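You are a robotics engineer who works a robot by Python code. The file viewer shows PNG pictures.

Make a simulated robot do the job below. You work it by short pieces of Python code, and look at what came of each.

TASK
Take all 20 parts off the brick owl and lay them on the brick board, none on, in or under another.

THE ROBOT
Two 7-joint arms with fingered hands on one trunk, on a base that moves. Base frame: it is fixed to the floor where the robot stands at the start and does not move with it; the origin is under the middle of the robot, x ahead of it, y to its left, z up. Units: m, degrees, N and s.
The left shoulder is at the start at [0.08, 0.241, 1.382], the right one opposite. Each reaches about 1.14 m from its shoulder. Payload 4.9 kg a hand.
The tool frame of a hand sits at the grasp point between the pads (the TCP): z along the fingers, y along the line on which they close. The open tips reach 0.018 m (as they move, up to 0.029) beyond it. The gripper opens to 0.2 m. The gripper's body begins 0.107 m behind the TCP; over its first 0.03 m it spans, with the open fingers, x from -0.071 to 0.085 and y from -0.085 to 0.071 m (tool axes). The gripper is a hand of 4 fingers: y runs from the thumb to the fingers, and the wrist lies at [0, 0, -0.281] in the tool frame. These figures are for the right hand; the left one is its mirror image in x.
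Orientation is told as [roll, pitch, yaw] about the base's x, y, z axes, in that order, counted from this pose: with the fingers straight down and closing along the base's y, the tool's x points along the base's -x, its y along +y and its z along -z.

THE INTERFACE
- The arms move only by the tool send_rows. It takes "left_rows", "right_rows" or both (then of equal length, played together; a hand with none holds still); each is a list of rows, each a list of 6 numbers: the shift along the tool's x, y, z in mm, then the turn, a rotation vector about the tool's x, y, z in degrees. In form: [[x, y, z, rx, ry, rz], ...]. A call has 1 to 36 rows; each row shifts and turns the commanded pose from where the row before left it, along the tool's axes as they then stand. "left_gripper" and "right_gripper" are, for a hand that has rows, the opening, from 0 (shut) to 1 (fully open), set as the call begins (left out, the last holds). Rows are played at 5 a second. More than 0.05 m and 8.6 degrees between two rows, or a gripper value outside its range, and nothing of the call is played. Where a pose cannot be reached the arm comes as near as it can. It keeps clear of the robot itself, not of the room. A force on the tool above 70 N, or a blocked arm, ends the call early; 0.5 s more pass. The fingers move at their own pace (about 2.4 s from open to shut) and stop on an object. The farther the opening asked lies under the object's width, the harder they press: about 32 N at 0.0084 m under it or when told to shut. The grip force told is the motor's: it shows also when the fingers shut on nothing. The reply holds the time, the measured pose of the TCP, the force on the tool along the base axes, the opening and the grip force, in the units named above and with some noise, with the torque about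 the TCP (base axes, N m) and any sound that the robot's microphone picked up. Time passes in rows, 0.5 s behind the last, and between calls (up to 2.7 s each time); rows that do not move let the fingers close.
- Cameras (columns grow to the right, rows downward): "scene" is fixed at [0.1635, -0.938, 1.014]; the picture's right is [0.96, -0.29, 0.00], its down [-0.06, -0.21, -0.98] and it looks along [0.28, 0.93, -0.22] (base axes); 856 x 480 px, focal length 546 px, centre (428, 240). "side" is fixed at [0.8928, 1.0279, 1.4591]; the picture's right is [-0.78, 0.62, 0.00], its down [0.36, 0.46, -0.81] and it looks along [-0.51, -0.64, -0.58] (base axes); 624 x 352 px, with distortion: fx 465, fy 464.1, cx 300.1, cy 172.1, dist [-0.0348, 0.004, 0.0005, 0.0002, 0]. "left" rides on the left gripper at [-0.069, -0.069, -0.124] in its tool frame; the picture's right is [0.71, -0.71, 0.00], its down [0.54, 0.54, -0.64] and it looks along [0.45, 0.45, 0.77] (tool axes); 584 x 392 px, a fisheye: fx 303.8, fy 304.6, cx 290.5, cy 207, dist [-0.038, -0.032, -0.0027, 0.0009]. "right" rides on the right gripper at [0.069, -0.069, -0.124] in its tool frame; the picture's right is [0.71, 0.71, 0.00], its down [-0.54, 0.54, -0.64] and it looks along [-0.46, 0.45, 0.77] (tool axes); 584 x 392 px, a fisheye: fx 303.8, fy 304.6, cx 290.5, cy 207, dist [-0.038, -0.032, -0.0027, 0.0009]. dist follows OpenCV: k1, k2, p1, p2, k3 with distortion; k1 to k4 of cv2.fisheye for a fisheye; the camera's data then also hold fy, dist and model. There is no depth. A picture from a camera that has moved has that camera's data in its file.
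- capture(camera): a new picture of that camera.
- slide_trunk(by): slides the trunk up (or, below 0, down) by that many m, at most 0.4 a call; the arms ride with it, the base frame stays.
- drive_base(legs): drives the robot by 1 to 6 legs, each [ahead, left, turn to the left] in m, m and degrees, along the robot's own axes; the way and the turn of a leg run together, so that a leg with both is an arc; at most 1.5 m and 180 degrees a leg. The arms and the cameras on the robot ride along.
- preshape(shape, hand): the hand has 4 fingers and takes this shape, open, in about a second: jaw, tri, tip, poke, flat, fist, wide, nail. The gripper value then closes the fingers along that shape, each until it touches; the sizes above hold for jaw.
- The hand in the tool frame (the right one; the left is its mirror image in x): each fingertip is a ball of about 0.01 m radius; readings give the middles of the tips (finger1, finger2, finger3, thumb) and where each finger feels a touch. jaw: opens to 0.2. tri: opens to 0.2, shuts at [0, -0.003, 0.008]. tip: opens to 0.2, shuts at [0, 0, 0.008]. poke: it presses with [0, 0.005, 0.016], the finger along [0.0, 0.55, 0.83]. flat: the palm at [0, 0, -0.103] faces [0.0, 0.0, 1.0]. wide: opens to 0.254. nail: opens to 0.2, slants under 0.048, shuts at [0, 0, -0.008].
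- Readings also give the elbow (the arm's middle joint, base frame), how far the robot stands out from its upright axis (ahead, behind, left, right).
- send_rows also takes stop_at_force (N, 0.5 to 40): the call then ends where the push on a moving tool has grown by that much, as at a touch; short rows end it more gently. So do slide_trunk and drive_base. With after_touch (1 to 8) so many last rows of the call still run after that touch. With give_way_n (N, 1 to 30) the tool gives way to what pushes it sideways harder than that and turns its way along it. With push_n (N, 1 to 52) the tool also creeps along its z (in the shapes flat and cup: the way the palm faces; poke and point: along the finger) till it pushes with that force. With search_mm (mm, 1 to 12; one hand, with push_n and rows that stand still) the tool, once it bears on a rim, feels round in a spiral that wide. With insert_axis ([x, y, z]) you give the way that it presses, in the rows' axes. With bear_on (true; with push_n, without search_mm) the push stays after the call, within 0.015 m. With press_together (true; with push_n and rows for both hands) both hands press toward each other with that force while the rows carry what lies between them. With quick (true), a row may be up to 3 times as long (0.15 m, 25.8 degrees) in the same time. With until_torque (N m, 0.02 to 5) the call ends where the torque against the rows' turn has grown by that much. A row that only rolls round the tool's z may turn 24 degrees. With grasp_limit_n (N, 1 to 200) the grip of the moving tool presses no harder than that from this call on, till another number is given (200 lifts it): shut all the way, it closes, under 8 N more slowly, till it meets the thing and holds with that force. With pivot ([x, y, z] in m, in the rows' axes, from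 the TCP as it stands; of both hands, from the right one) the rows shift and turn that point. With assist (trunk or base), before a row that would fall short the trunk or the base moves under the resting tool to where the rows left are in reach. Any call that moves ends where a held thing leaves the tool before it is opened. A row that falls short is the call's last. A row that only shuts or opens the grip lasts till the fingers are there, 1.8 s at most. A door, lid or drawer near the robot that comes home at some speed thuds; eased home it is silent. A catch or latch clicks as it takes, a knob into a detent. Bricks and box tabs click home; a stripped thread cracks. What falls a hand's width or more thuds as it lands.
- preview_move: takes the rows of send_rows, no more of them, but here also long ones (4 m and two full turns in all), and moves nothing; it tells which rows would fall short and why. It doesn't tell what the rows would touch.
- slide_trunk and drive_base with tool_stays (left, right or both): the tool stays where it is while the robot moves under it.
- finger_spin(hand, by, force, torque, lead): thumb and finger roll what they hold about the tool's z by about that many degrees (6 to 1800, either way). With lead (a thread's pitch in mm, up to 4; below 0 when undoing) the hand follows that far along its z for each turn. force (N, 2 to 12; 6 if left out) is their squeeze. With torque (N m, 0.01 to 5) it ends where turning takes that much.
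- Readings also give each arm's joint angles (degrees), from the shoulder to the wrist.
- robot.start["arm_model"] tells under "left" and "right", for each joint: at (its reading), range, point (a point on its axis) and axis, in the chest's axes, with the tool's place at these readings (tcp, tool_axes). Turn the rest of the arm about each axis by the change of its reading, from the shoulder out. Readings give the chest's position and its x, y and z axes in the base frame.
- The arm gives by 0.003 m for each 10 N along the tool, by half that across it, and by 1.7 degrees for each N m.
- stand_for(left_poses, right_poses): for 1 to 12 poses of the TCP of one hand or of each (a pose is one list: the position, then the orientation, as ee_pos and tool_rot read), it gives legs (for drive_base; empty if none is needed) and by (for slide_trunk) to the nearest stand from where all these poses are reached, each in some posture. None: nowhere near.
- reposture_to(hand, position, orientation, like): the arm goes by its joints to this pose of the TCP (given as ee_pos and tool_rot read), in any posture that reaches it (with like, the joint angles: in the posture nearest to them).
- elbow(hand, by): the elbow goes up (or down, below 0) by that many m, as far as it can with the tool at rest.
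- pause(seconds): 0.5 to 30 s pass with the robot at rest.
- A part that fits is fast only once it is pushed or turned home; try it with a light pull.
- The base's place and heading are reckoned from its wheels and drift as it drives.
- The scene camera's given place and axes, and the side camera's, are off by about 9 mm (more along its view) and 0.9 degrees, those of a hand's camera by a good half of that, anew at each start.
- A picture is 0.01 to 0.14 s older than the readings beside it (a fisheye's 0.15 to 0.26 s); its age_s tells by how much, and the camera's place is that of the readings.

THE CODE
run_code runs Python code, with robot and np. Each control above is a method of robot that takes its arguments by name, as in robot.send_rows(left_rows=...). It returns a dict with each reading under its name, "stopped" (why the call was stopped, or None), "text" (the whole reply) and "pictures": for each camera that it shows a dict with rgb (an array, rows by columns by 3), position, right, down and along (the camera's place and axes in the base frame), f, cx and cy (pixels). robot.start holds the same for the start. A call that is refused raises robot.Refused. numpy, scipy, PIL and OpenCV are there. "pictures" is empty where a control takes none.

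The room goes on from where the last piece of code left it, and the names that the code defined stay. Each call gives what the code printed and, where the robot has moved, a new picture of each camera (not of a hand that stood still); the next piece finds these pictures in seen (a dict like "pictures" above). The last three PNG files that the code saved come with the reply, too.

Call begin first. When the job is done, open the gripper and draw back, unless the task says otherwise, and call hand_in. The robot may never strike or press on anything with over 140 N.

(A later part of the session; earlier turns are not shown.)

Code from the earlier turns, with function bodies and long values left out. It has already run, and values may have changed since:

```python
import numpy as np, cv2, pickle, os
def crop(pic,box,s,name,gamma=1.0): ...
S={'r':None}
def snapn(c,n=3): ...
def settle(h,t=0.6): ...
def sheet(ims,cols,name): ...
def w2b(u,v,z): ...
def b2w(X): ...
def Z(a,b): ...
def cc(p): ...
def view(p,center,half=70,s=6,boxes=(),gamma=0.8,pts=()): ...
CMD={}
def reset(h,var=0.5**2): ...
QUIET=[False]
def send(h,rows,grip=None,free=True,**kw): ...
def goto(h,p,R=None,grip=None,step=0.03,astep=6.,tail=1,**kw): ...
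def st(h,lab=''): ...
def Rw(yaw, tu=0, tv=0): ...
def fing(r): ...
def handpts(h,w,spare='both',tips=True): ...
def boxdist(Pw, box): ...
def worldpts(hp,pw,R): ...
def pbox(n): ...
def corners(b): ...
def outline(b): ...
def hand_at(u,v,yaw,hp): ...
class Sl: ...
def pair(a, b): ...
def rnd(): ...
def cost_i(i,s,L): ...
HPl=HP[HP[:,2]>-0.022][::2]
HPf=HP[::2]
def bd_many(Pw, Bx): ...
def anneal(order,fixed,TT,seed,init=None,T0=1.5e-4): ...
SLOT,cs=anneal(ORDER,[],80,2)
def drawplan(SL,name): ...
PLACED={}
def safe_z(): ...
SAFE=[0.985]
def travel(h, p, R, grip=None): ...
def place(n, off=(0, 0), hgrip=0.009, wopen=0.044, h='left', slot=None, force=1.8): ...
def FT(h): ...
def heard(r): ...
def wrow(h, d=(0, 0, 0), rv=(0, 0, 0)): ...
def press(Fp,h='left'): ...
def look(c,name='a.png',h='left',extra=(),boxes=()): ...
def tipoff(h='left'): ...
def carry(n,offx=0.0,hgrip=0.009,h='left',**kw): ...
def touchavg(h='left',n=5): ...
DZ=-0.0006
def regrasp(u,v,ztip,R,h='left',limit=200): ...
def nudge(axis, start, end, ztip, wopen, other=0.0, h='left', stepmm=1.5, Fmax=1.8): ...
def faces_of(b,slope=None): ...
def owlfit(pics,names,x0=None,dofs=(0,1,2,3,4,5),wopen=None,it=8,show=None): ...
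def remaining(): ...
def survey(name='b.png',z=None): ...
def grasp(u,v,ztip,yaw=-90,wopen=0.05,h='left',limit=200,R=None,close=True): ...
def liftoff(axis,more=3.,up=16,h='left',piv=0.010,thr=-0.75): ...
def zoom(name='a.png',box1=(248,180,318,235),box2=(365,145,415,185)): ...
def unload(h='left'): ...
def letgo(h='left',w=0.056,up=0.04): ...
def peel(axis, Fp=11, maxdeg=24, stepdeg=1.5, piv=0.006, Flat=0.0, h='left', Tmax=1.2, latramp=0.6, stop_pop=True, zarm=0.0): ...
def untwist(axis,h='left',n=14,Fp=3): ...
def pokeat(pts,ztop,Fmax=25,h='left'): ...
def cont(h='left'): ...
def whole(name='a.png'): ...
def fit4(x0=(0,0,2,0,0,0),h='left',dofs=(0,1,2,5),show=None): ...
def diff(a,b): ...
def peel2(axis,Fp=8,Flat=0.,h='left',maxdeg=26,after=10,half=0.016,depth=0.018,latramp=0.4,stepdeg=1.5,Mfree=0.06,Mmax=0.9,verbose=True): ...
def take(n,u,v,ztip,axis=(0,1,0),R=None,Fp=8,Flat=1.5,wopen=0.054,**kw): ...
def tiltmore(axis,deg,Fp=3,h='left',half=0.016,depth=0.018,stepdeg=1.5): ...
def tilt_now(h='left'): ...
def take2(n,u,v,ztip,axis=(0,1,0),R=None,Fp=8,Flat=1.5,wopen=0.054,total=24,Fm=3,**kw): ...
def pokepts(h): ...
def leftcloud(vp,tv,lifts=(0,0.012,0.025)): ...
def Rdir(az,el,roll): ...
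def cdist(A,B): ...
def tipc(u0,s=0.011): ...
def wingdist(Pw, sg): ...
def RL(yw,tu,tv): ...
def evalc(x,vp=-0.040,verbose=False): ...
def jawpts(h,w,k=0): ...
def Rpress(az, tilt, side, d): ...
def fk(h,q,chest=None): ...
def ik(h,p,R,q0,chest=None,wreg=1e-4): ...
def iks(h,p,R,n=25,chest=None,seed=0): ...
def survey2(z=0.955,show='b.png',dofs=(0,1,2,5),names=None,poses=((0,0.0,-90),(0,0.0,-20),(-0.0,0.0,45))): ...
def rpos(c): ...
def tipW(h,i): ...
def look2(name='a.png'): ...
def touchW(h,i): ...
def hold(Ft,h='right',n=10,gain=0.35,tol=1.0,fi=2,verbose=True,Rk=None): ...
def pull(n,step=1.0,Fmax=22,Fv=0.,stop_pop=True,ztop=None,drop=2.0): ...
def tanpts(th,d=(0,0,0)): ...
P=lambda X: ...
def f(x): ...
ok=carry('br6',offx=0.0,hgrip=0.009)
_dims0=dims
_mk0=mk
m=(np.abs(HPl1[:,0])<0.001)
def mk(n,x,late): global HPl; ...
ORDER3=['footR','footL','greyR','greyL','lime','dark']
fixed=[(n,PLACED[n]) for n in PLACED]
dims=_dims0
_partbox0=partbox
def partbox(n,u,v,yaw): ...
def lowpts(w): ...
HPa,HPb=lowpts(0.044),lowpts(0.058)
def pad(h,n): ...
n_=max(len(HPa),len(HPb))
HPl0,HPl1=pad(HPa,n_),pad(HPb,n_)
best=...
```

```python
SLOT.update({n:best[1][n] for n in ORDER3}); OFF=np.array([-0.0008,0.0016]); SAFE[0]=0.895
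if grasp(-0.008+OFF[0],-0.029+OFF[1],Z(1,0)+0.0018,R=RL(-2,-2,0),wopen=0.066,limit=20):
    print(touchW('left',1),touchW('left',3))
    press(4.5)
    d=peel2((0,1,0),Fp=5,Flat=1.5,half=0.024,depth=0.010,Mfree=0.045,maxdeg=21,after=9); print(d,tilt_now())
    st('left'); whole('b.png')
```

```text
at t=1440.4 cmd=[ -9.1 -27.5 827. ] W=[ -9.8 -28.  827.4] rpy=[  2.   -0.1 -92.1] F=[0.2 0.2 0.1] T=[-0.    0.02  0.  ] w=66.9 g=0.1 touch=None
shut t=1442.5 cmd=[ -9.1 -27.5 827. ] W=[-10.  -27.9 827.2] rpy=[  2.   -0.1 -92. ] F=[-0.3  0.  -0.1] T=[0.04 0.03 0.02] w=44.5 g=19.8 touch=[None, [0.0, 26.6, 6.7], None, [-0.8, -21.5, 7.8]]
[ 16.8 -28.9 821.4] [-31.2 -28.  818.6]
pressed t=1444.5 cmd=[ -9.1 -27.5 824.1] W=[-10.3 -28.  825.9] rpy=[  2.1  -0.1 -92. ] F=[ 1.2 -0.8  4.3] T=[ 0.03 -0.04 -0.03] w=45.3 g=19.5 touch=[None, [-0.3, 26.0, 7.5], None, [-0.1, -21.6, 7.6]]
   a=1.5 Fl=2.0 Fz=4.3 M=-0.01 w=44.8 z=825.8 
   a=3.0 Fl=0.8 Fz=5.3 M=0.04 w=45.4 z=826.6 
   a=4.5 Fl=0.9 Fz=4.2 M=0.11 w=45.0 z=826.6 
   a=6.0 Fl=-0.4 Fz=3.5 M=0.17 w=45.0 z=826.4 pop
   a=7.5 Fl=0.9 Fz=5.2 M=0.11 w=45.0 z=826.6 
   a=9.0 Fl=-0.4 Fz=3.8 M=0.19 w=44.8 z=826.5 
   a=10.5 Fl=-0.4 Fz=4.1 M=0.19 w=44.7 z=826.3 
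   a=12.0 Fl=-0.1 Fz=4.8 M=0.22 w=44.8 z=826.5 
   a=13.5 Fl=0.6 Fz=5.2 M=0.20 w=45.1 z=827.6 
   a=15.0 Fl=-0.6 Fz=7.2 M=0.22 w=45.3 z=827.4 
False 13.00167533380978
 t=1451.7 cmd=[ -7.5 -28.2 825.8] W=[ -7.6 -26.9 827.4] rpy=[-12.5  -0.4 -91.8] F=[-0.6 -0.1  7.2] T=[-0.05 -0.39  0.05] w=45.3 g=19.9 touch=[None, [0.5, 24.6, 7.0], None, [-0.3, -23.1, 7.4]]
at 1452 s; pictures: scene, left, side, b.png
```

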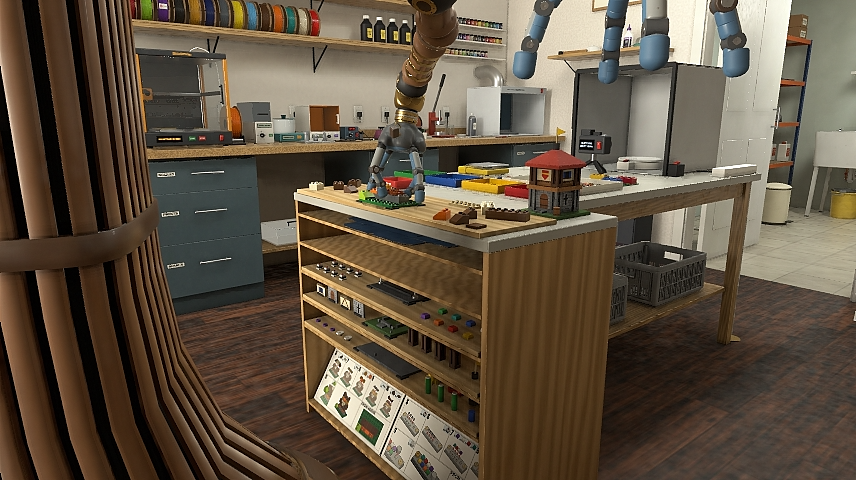

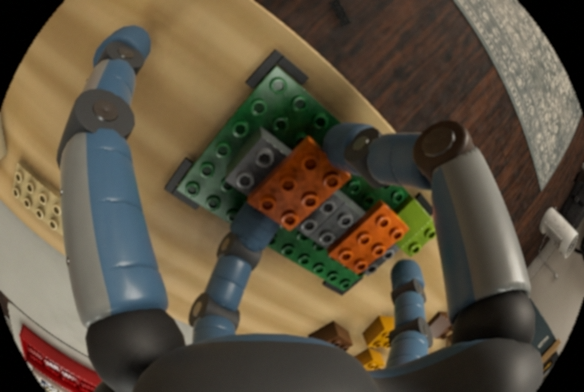

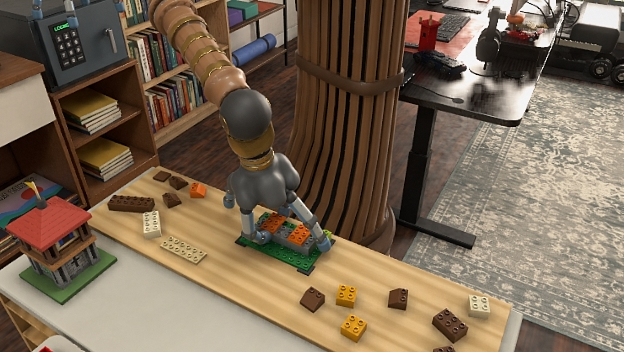

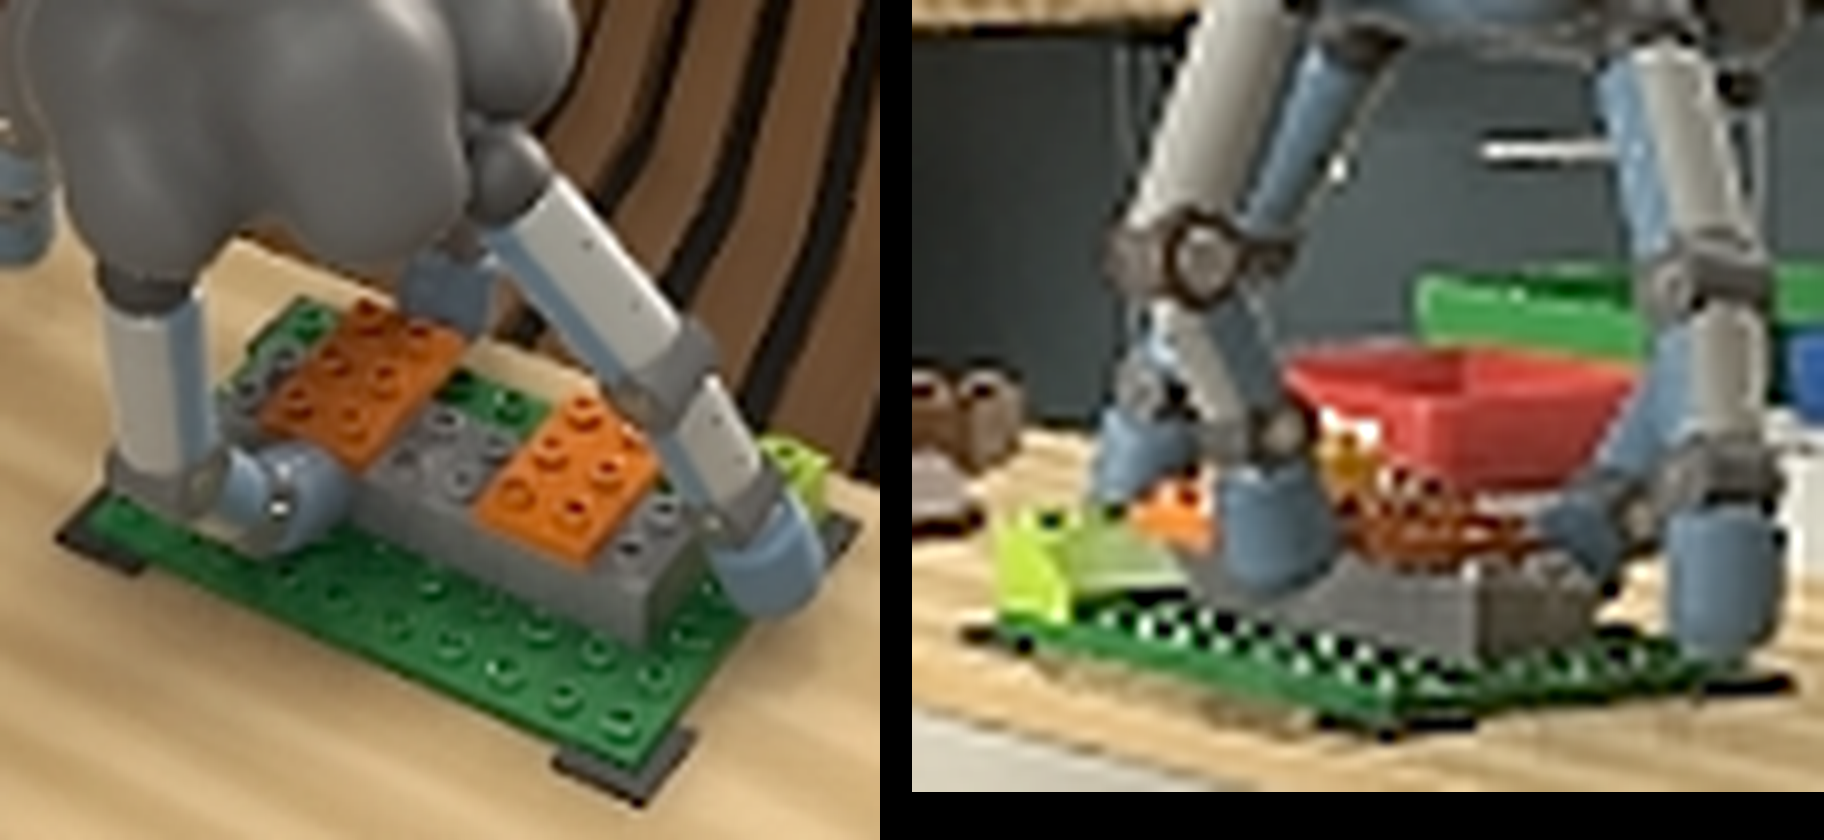

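```python
send('left',[[0]*6]*3,grip=0.0,grasp_limit_n=27,free=False); st('left')
QUIET[0]=True
for i in range(3):
    F,T=FT('left')
    if F[2]>9: break
    r=send('left',[wrow('left',(0,0,-0.9))]+[[0]*6]*2,free=False); st('left',str(heard(r)))
QUIET[0]=False
print(touchW('left',1),touchW('left',3))
whole('b.png')
```

```text
t=1452.4 cmd=[ -7.5 -28.2 825.8] W=[ -7.6 -26.9 827.6] rpy=[-12.5  -0.5 -91.8] F=[-0.8 -0.   7.4] T=[ 0.   -0.45  0.04] w=44.7 g=26.7 touch=[None, [-0.2, 25.7, 7.2], None, [0.0, -21.3, 6.6]]
[] t=1453.1 cmd=[ -7.5 -28.2 824.9] W=[ -7.5 -27.  827.4] rpy=[-12.4  -0.4 -91.9] F=[-0.5  0.1  7.7] T=[ 0.   -0.48  0.01] w=44.5 g=26.9 touch=[None, [-0.2, 25.7, 7.4], None, [-0.2, -21.7, 6.9]]
[] t=1453.8 cmd=[ -7.5 -28.2 824. ] W=[ -8.  -26.9 827.4] rpy=[-12.3  -0.4 -91.8] F=[-0.1  0.1  8.5] T=[-0.   -0.53  0.07] w=45.4 g=26.9 touch=[None, [0.2, 26.2, 6.9], None, [0.1, -22.4, 5.9]]
['heard: pop'] t=1454.5 cmd=[ -7.5 -28.2 823.1] W=[ -8.  -26.6 826.9] rpy=[-12.2  -0.4 -91.7] F=[-0.  -0.4  9.5] T=[ 0.03 -0.55  0.06] w=45.3 g=26.9 touch=[None, [0.0, 25.5, 8.1], None, [0.5, -22.9, 5.8]]
[ 15.2 -27.4 813.6] [-31.6 -25.4 826. ]
at 1455 s; pictures: scene, side, b.png
```

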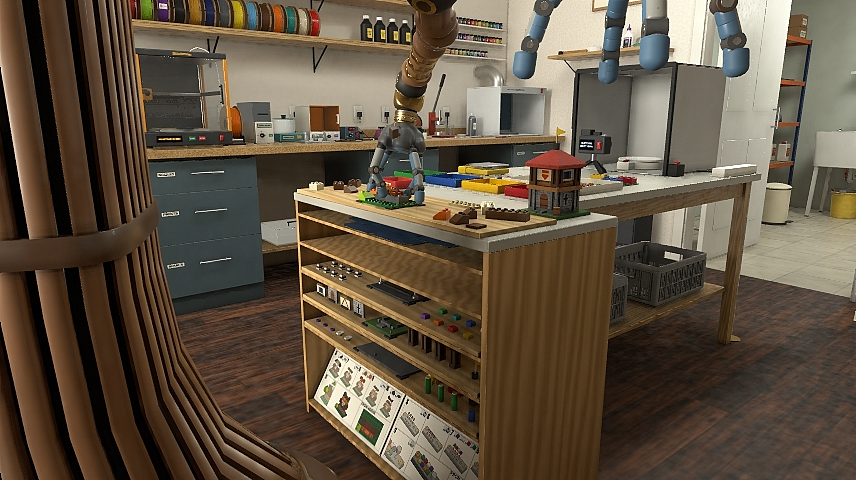

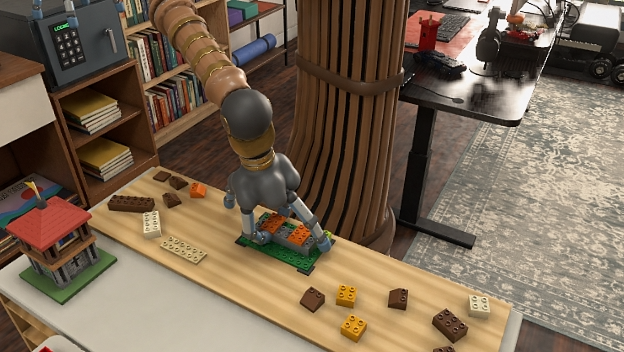

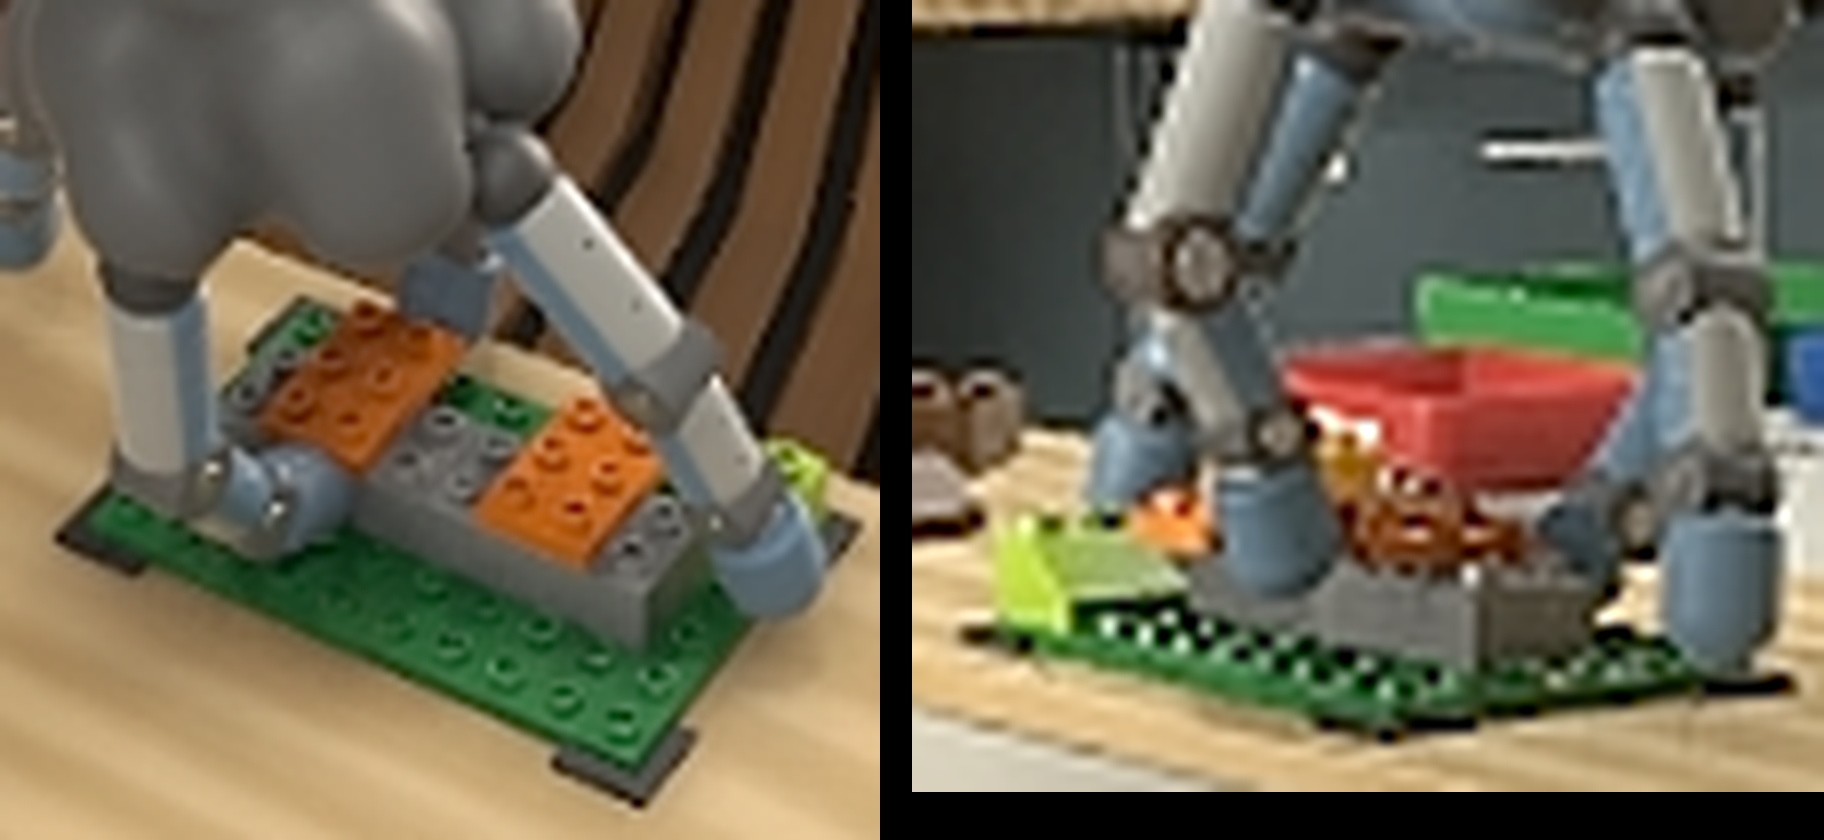

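```python
QUIET[0]=True
send('left',[[0]*6]*3,grip=0.0,grasp_limit_n=8,free=False); st('left',str(heard(S['r'])))
send('left',[[0]*6]*3,grip=0.066/0.2,free=False); st('left',str(heard(S['r']))); QUIET[0]=False
reset('left'); goto('left',CMD['left']['p']+[0,0,0.03],step=0.008); goto('left',w2b(0,-0.02,0.90),Rw(-90),step=0.02)
settle('left',0.6); q1=snapn('left',3)
# low side view from the right end
Rs=RL(0,0,0)
s2=snapn('scene',4); s1=snapn('side',4)
sheet([crop(s2,(352,170,422,215),12,None),crop(s1,(240,200,340,264),8.4,None),view(q1,w2b(0,-0.01,0.82),90,3)],2,'c1.png')
```

```text
[] t=1455.6 cmd=[ -7.5 -28.2 823.1] W=[ -7.4 -27.4 826.1] rpy=[-12.7  -0.5 -91.8] F=[ 0.2 -0.1  9.3] T=[ 0.05 -0.19  0.03] w=45.6 g=8.4 touch=[None, [0.0, 26.6, 7.6], None, [0.1, -22.0, 7.3]]
[] t=1458.1 cmd=[ -7.5 -28.2 823.1] W=[ -7.9 -27.2 828.7] rpy=[-12.2  -0.3 -91.8] F=[-0.8 -0.1  3. ] T=[-0.01 -0.22 -0.03] w=70.3 g=0.1 touch=[None, [5.8, 47.6, 16.5], None, None]
  off by [-0.1 -0.1 -6.3]
at 1461 s; pictures: scene, left, side, c1.png
```

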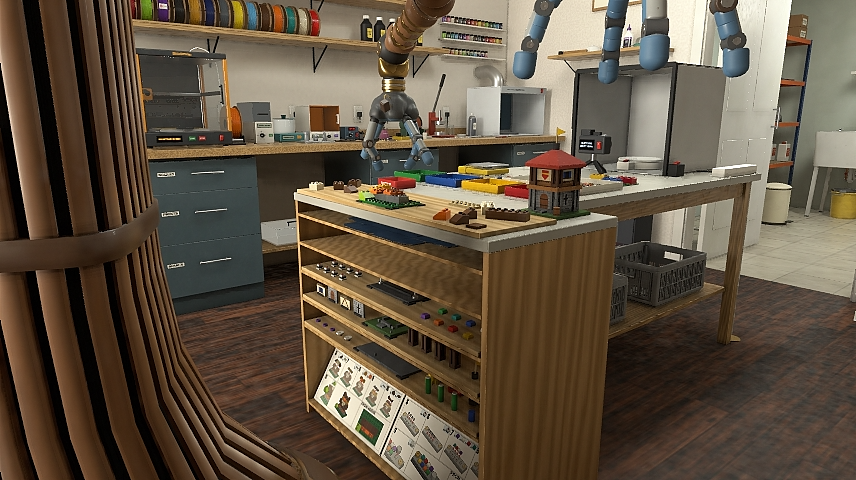

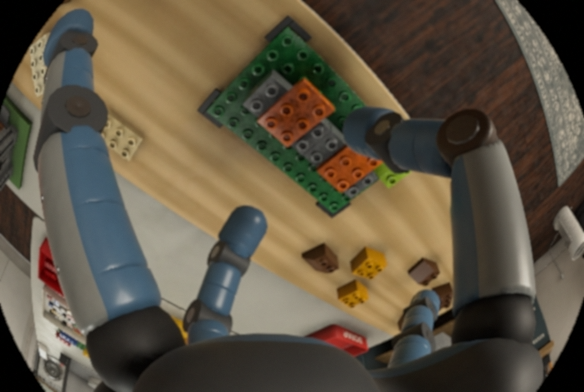

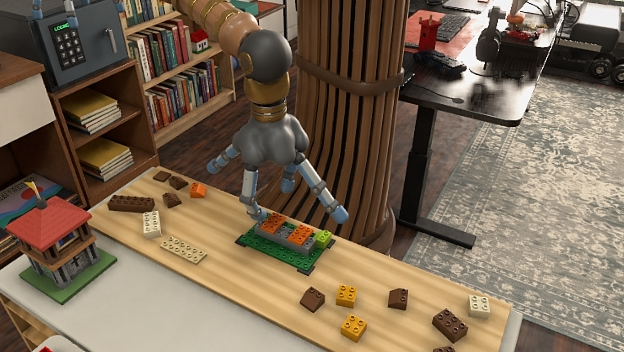

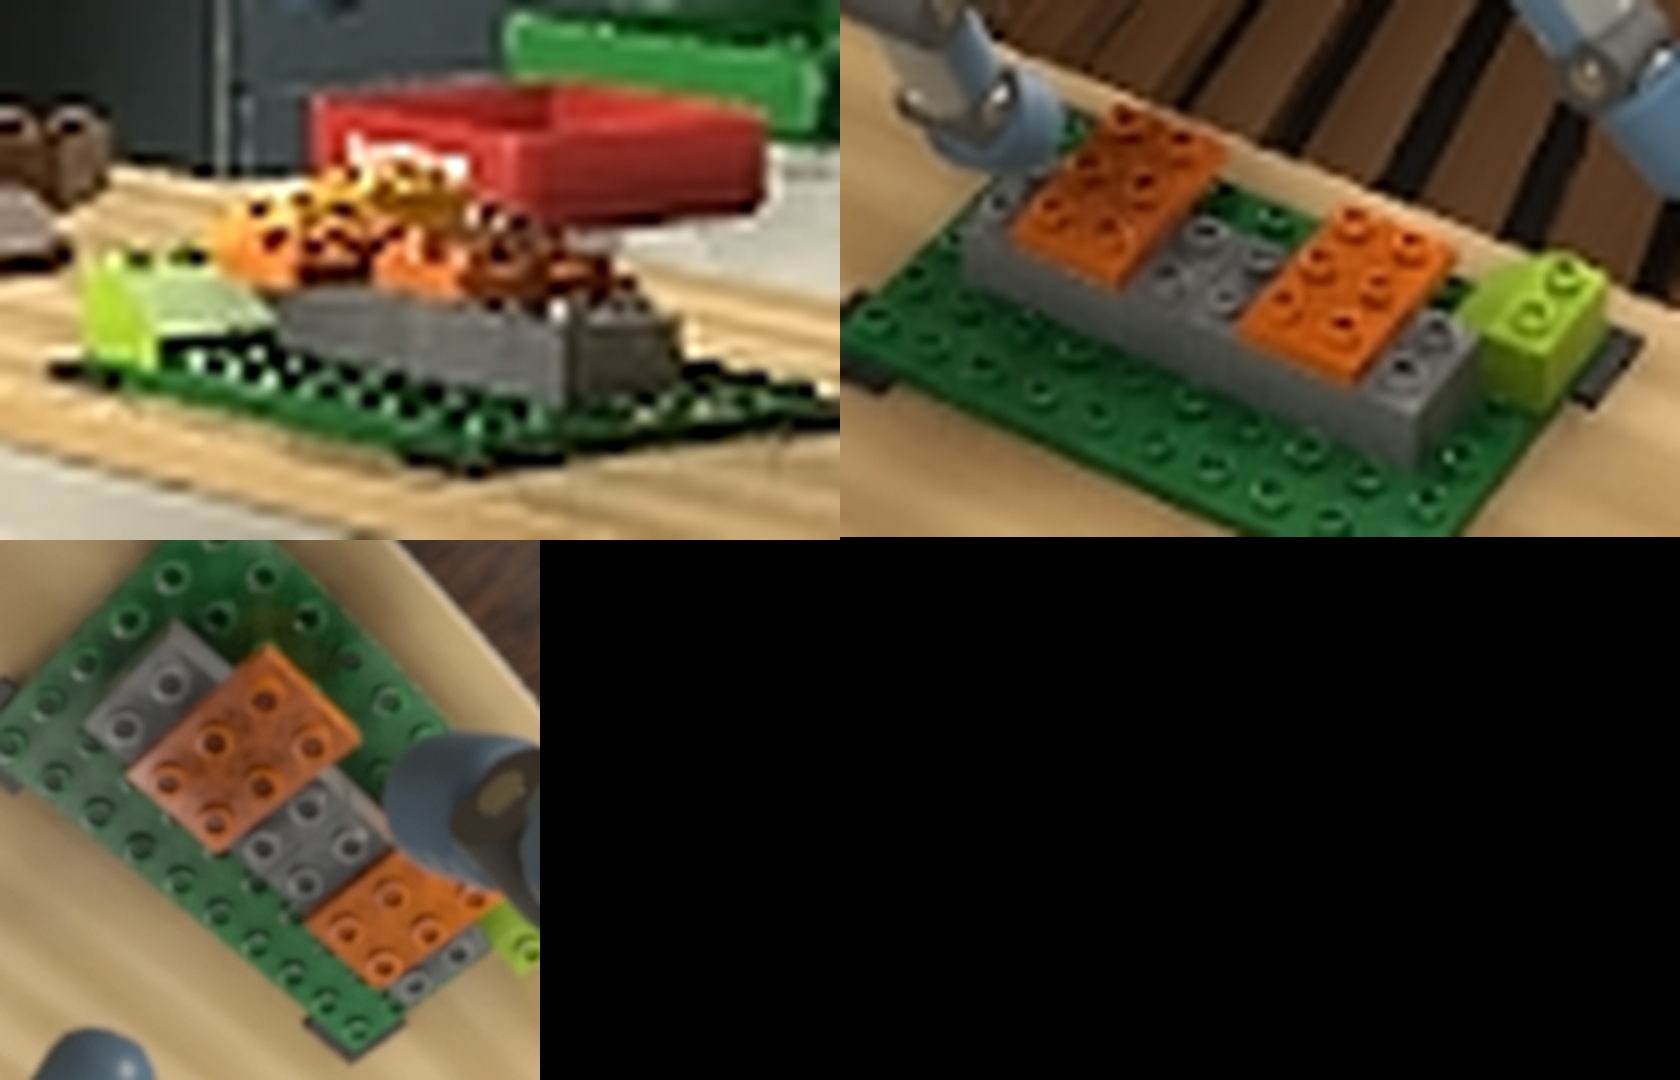

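```python
pokeat([(-0.002,-0.030)],0.829,Fmax=20)
goto('left',w2b(0,-0.02,0.90),Rw(-90),step=0.02); settle('left',0.6); q1=snapn('left',3); s2=snapn('scene',4); s1=snapn('side',4)
sheet([crop(s2,(352,170,422,215),12,None),crop(s1,(240,200,340,264),8.4,None)],2,'c2.png')
```

```text
[]
['heard: click'] t=1474.5 cmd=[  0.9 -30.  834.6] W=[ -0.8 -30.4 842.6] rpy=[  0.2   0.  -90. ] F=[-1.  -0.8 21. ] T=[-0.03  0.   -0.01] w=0.2 g=0.0 touch=[None, None, None, [-0.2, 1.4, 17.7]]
  EXTRA: ['heard: click']
at 1486 s; pictures: scene, left, side, c2.png
```

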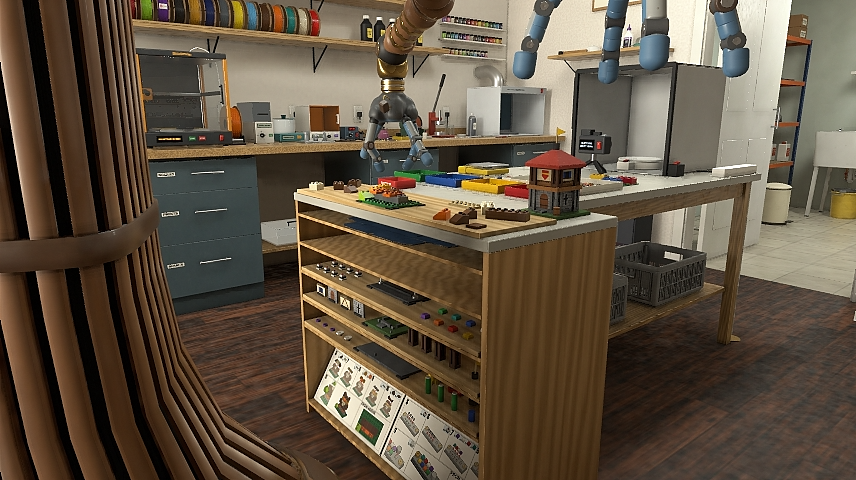

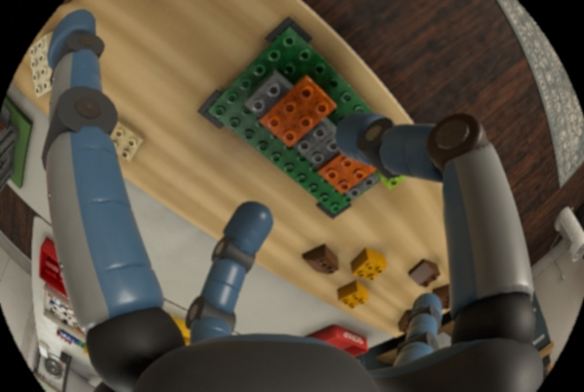

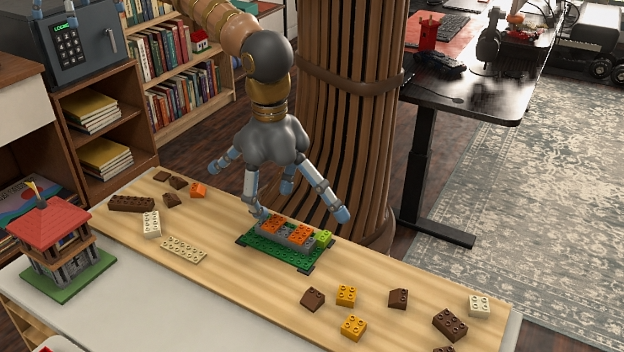

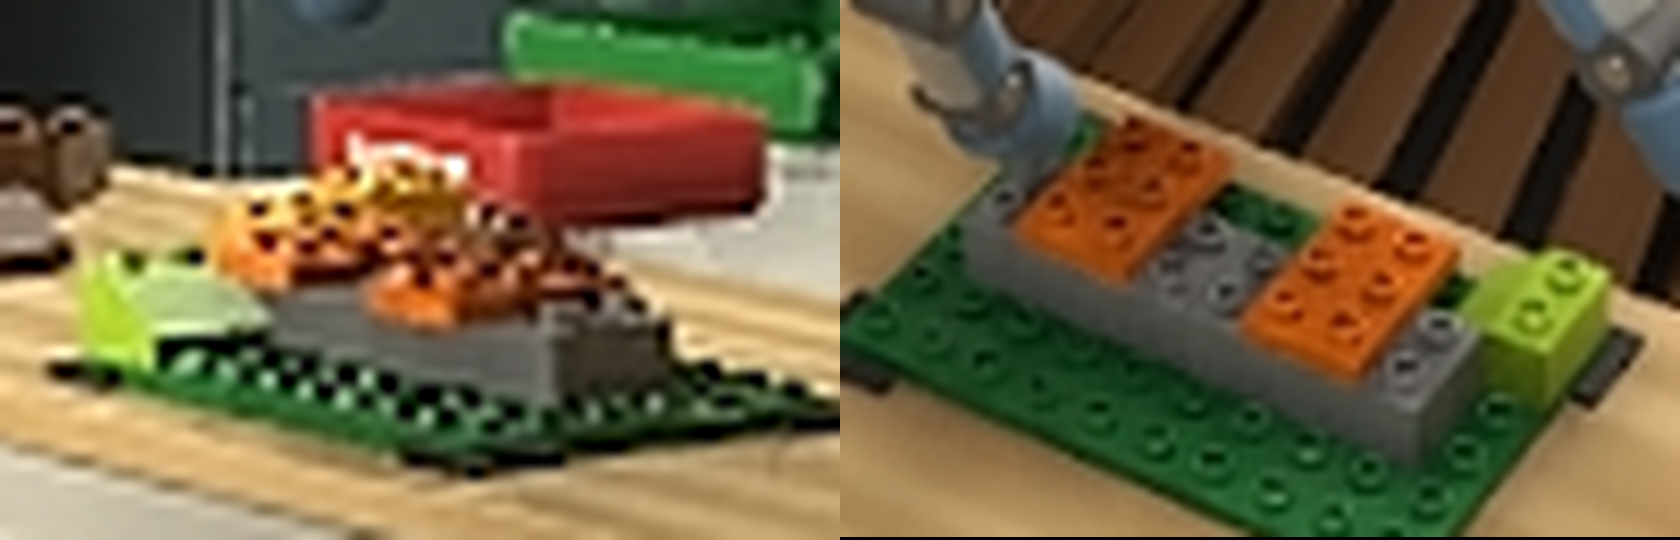

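```python
def peelfoot(v,yw=0,deg=15):
    if not grasp(-0.008+OFF[0],v+OFF[1],Z(1,0)+0.0022,R=RL(yw,1.5,0),wopen=0.064,limit=26): return False
    print(touchW('left',1),touchW('left',3)); press(4.5); return morefoot(deg)
def morefoot(deg,Fp=6.5):
    QUIET[0]=True; w0=S['r']['left_grip_width']; ok=True
    for i in range(int(round(deg/1.5))):
        F,T=FT('left'); c=CMD['left']; pv=c['R'].T@(w2b(-0.016+OFF[0],b2w(c['p'])[1],Z(1,0)+DZ-0.3e-3*F[2])-c['p'])
        r=send('left',[wrow('left',(np.clip(F[0]*0.2,-.7,.7),np.clip(F[1]*0.1,-.4,.4),np.clip((F[2]-Fp)*0.25,-.8,.8)),(0,-1.5,0))]+[[0]*6]*2,free=False,pivot=[float(x) for x in pv])
        F,T=FT('left'); print('  %.1f'%tilt_now(),np.round(F,1),'M %.2f'%(T[1]-F[2]*0.008+F[0]*0.0105),'w %.1f'%(r['left_grip_width']*1000),touchW('left',1),touchW('left',3),heard(r),r['stopped'] or '')
        if r['stopped'] or r['left_grip_width']<w0-0.003: ok=False; break
    QUIET[0]=False; return ok
peelfoot(-0.030,-2,15); whole('b.png')
```

```text
at t=1492.2 cmd=[ -8.7 -28.4 827.2] W=[ -9.5 -28.6 826.2] rpy=[ -1.5  -0.2 -92.1] F=[ 1.4 -0.5 -0.9] T=[ 0.02 -0.02 -0.02] w=62.6 g=0.0 touch=None
shut t=1494.1 cmd=[ -8.7 -28.4 827.2] W=[ -9.2 -28.3 826.4] rpy=[ -1.5  -0.2 -92. ] F=[-0.3  0.   0.3] T=[-0.01  0.01 -0.01] w=41.8 g=25.4 touch=[None, [0.3, 24.5, 8.3], None, [0.5, -22.3, 7.5]]
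[ 15.1 -28.9 817.4] [-31.6 -27.1 819.5]
pressed t=1495.6 cmd=[ -8.7 -28.4 823.3] W=[ -8.6 -29.4 825.3] rpy=[ -1.4  -0.2 -92. ] F=[0.4 0.1 4.3] T=[0.02 0.02 0.02] w=42.3 g=26.0 touch=[None, [-0.4, 24.7, 7.4], None, [-0.1, -22.9, 6.3]]
  0.0 [1.  0.2 4.6] M 0.04 w 42.3 [ 15.4 -29.3 817.8] [-31.3 -27.1 817.1] ['heard: pop'] 
  1.5 [-2.  -1.3  4.4] M 0.08 w 42.5 [ 14.3 -30.1 817.2] [-32.1 -27.4 815.7] [] 
  3.0 [-0.1 -1.7  3.8] M 0.05 w 42.7 [ 14.7 -29.3 816.3] [-31.  -27.4 815. ] [] 
  4.5 [ 0.7 -0.5  4.3] M 0.15 w 42.6 [ 14.5 -30.2 817.7] [-32.3 -27.3 814.3] [] 
  6.0 [-1.3 -0.9  6.4] M 0.26 w 42.6 [ 13.5 -30.6 818.7] [-33.7 -26.3 811. ] [] 
  7.5 [-2.1  0.4  7.8] M 0.33 w 42.6 [ 13.5 -28.6 820.5] [-35.1 -23.9 811.8] [] 
  9.0 [-3.1 -1.7  8.1] M 0.37 w 42.7 [ 12.8 -29.9 822.3] [-35.2 -23.8 813. ] [] 
  10.5 [-2.3  0.5  7.4] M 0.26 w 42.7 [ 12.6 -30.1 822.6] [-34.5 -26.  811.5] [] 
  12.0 [-3.3  0.5  8.9] M 0.40 w 42.9 [ 11.7 -29.1 825. ] [-35.5 -24.6 813. ] [] 
  13.5 [-3.4  1.2  9.7] M 0.42 w 42.9 [ 10.4 -28.5 825.6] [-37.5 -25.6 811. ] []
at 1503 s; pictures: scene, left, side, b.png
```

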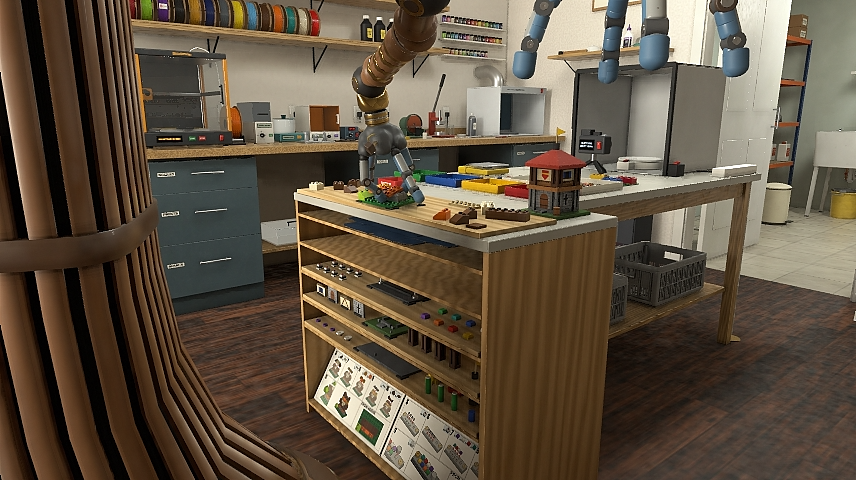

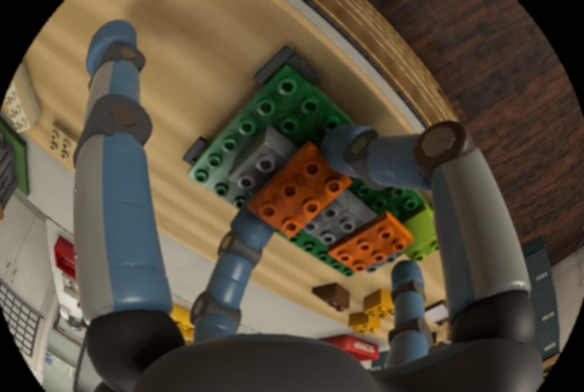

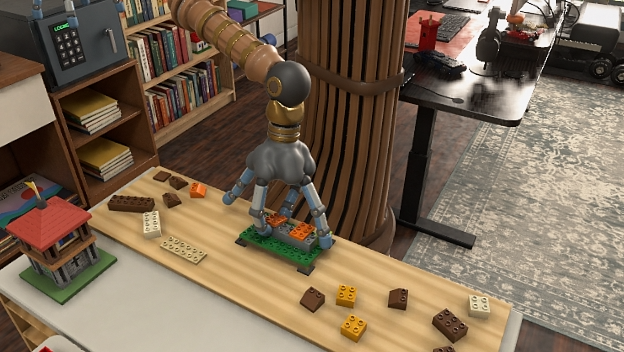

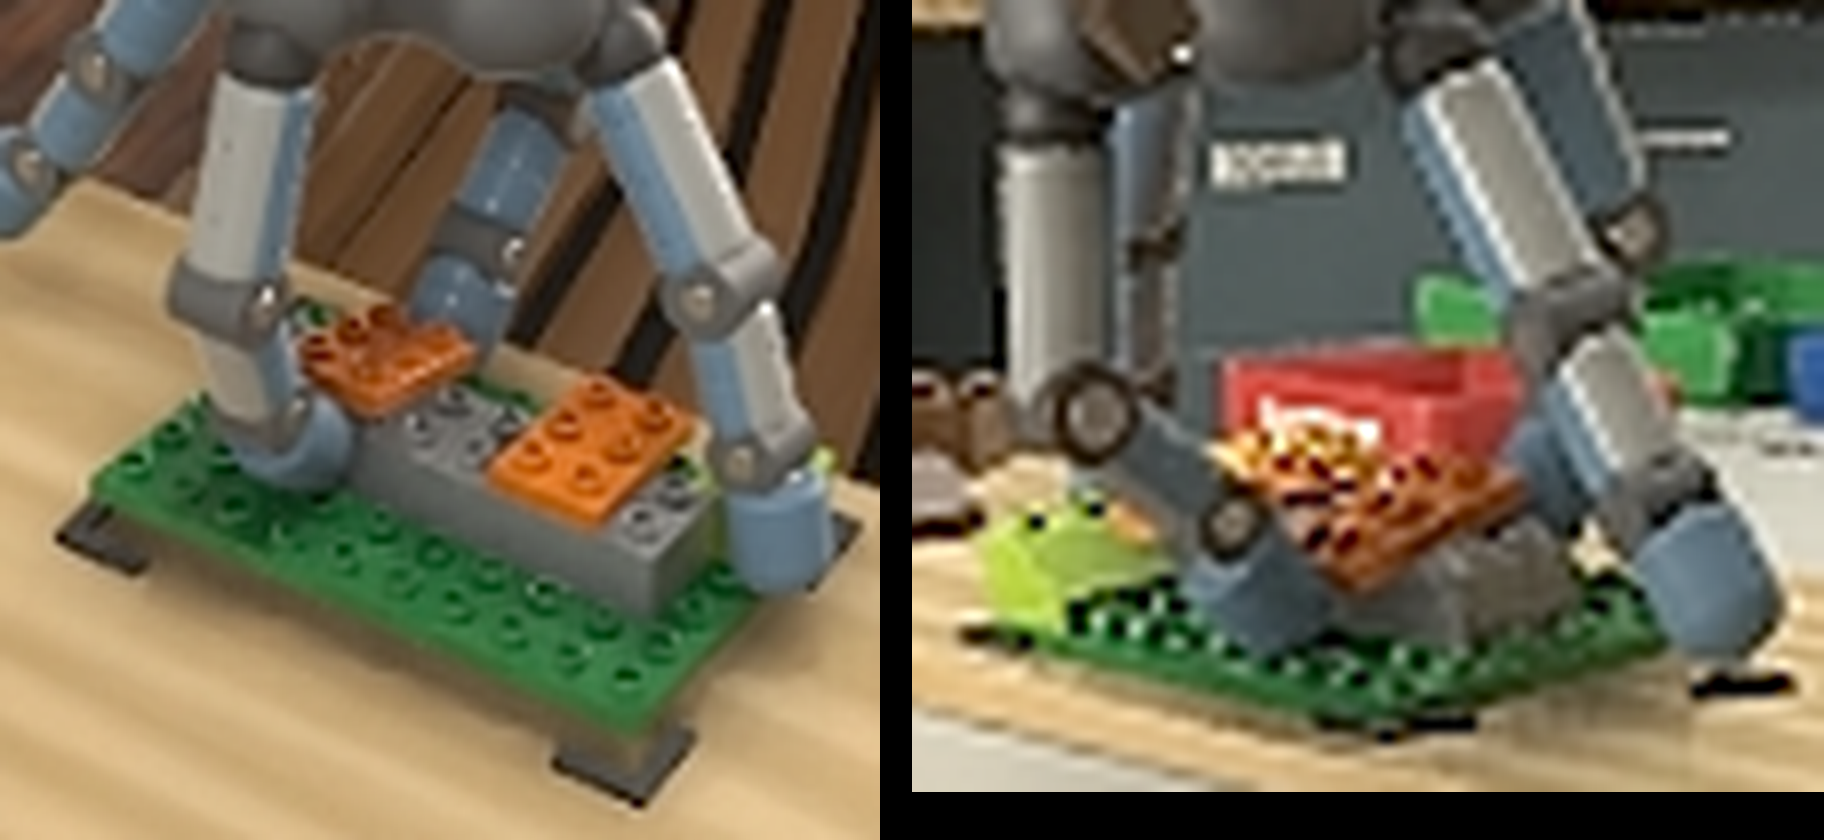

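```python
QUIET[0]=True
send('left',[[0]*6]*3,grip=0.0,grasp_limit_n=10,free=False); st('left',str(heard(S['r'])))
for i in range(5):
    F,T=FT('left'); c=CMD['left']; pv=c['R'].T@(w2b(-0.046,b2w(c['p'])[1],0.800)-c['p'])
    r=send('left',[wrow('left',(np.clip(F[0]*0.2,-.7,.7),0,np.clip((F[2]-4)*0.25,-.8,.8)),(0,1.5,0))]+[[0]*6]*2,free=False,pivot=[float(x) for x in pv]); st('left',str(heard(r)))
QUIET[0]=False
whole('b.png')
```

```text
[] t=1503.7 cmd=[-12.8 -28.9 823.9] W=[-14.5 -28.8 827. ] rpy=[ 12.7   0.8 -92. ] F=[-3.9  1.5 10. ] T=[0.1  0.52 0.07] w=42.3 g=10.2 touch=[None, [0.7, 24.7, 8.6], None, [1.6, -24.9, 11.4]]
[] t=1504.5 cmd=[ -7.9 -30.9 826.8] W=[ -7.9 -30.9 826.8] rpy=[ 13.3   0.6 -92. ] F=[3.  0.3 0.4] T=[-0.   -0.03  0.02] w=38.6 g=10.3 touch=[None, [-3.4, 19.9, 15.0], None, [0.9, -11.0, 4.4]]
[] t=1505.2 cmd=[ -6.6 -30.9 825. ] W=[ -7.4 -29.7 825.9] rpy=[ 12.2   0.5 -92. ] F=[ 3.2 -0.4  5.5] T=[ 0.   -0.14  0.01] w=38.5 g=10.6 touch=[None, [-1.5, 18.5, 14.2], None, [0.8, -11.9, 6.0]]
[] t=1505.9 cmd=[ -5.3 -30.9 824.3] W=[ -5.7 -29.8 826.1] rpy=[ 10.8   0.6 -92.1] F=[ 1.  -0.4  5.9] T=[-0.02 -0.09 -0.01] w=38.6 g=10.0 touch=[None, [-3.6, 18.1, 13.6], None, [0.2, -13.1, 7.2]]
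[] t=1506.6 cmd=[ -4.5 -30.9 823.7] W=[ -4.6 -29.5 827.3] rpy=[  9.3   0.5 -91.9] F=[ 1.5 -0.9  8.2] T=[-0.01 -0.16  0.06] w=38.9 g=9.8 touch=[None, [-2.3, 17.1, 12.5], None, [0.3, -13.8, 6.7]]
['heard: pop'] t=1507.3 cmd=[ -3.6 -30.9 823.4] W=[ -3.  -30.2 826.8] rpy=[  7.6   0.3 -91.9] F=[ 1.6 -1.1 11.8] T=[-0.04 -0.21  0.01] w=39.5 g=10.0 touch=[None, [-1.5, 17.0, 11.6], None, [0.1, -13.9, 7.0]]
at 1507 s; pictures: scene, left, side, b.png
```

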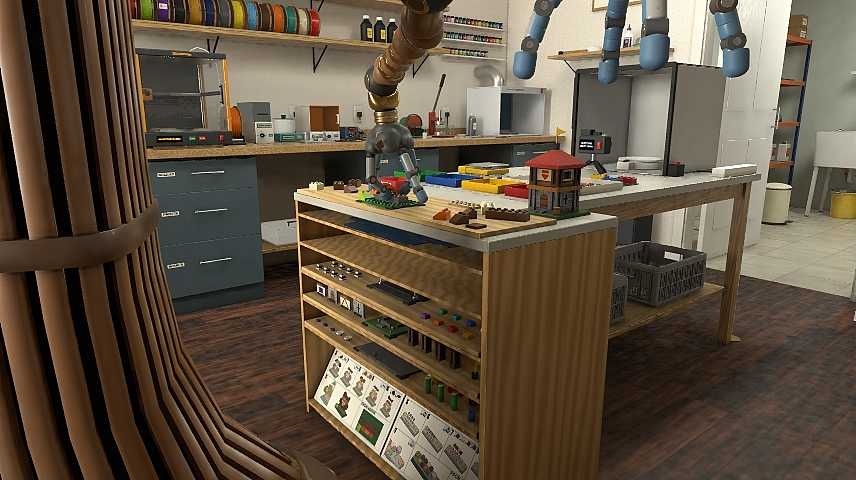

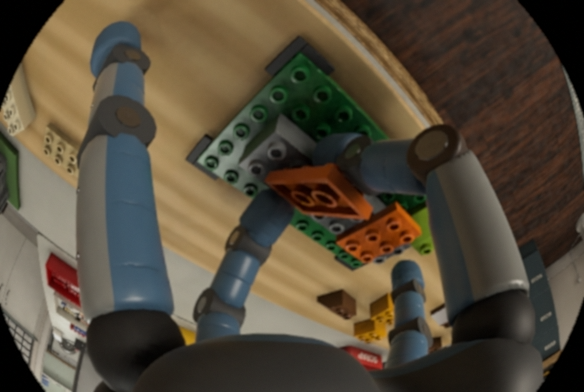

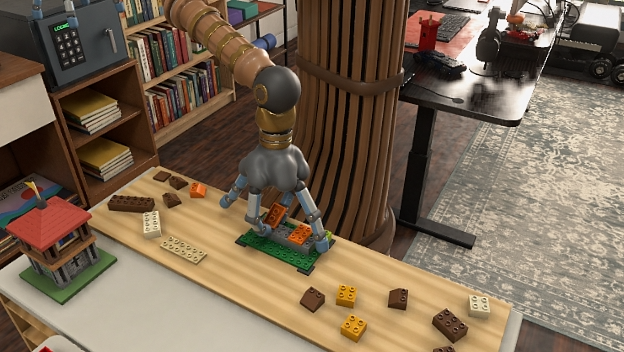

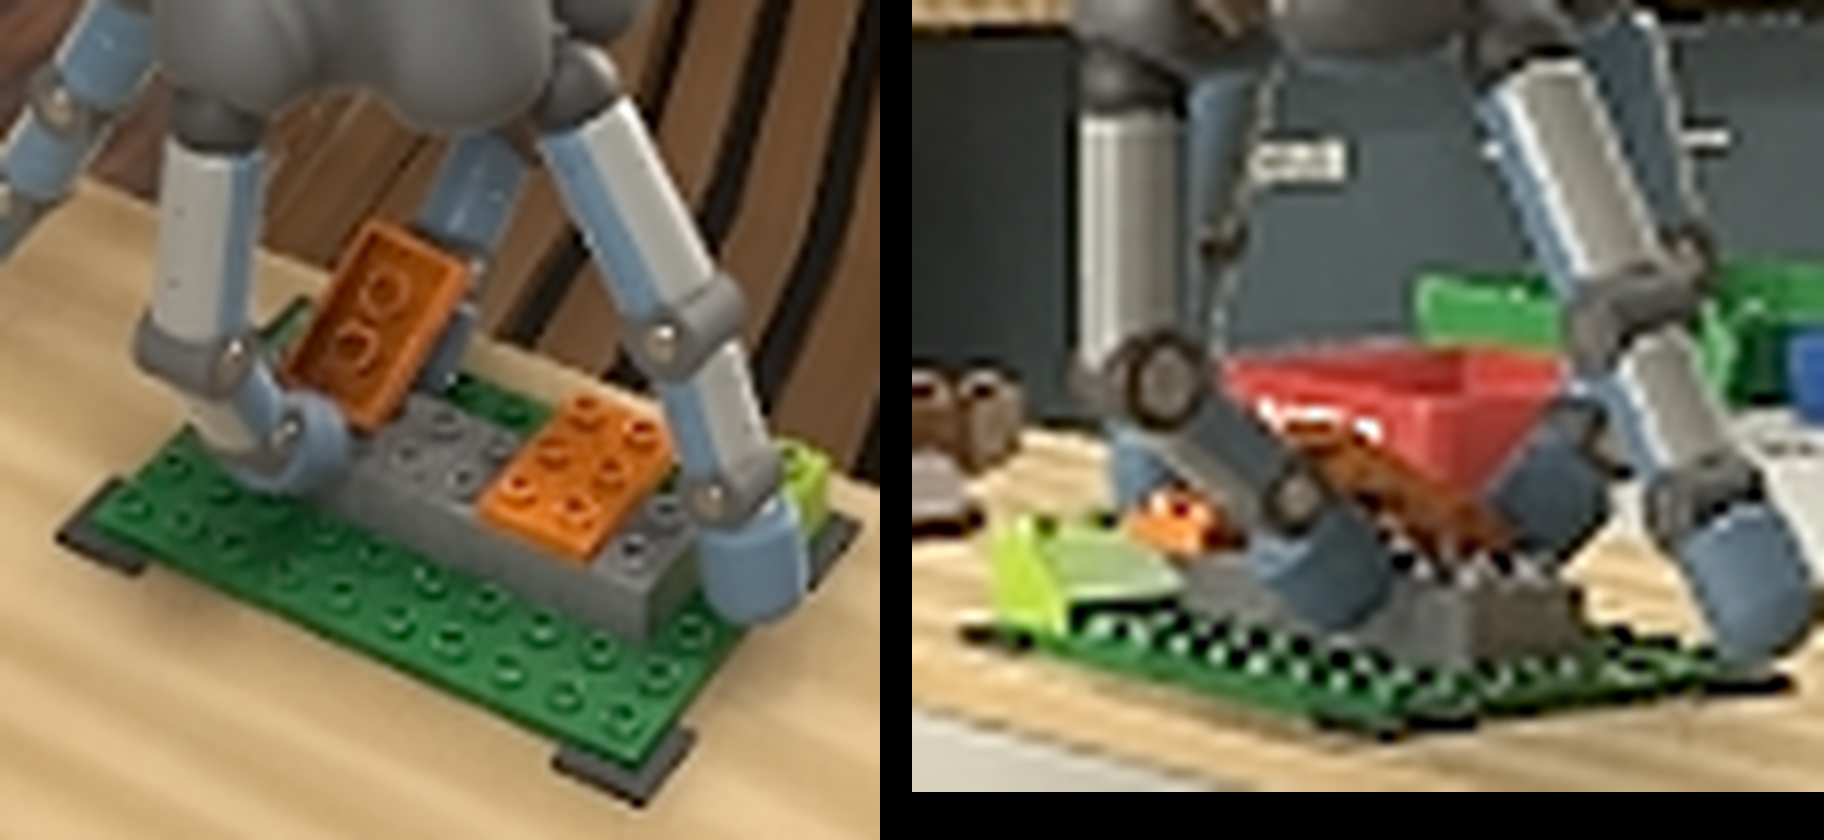

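```python
settle('left',0.5); st('left'); print(tipW('left',1),tipW('left',3),touchW('left',1),touchW('left',3))
q=snapn('left',3); s1=snapn('side',4); s2=snapn('scene',4)
sheet([crop(q,(250,130,390,250),6,None),crop(s1,(250,190,320,250),12,None),crop(s2,(362,165,432,215),12,None)],2,'c3.png')
```

```text
t=1507.8 cmd=[ -3.6 -30.9 823.4] W=[ -3.  -30.2 826.8] rpy=[  7.6   0.4 -91.9] F=[ 1.7 -0.9 11. ] T=[-0.03 -0.22  0.03] w=39.5 g=10.3 touch=[None, [-2.7, 16.6, 12.9], None, [0.1, -13.7, 7.7]]
[ 0.0173 -0.0313  0.8263] [-0.0236 -0.0296  0.8195] [ 15.1 -33.4 816.2] [-15.5 -29.6 817.4]
at 1508 s; pictures: scene, side, c3.png
```

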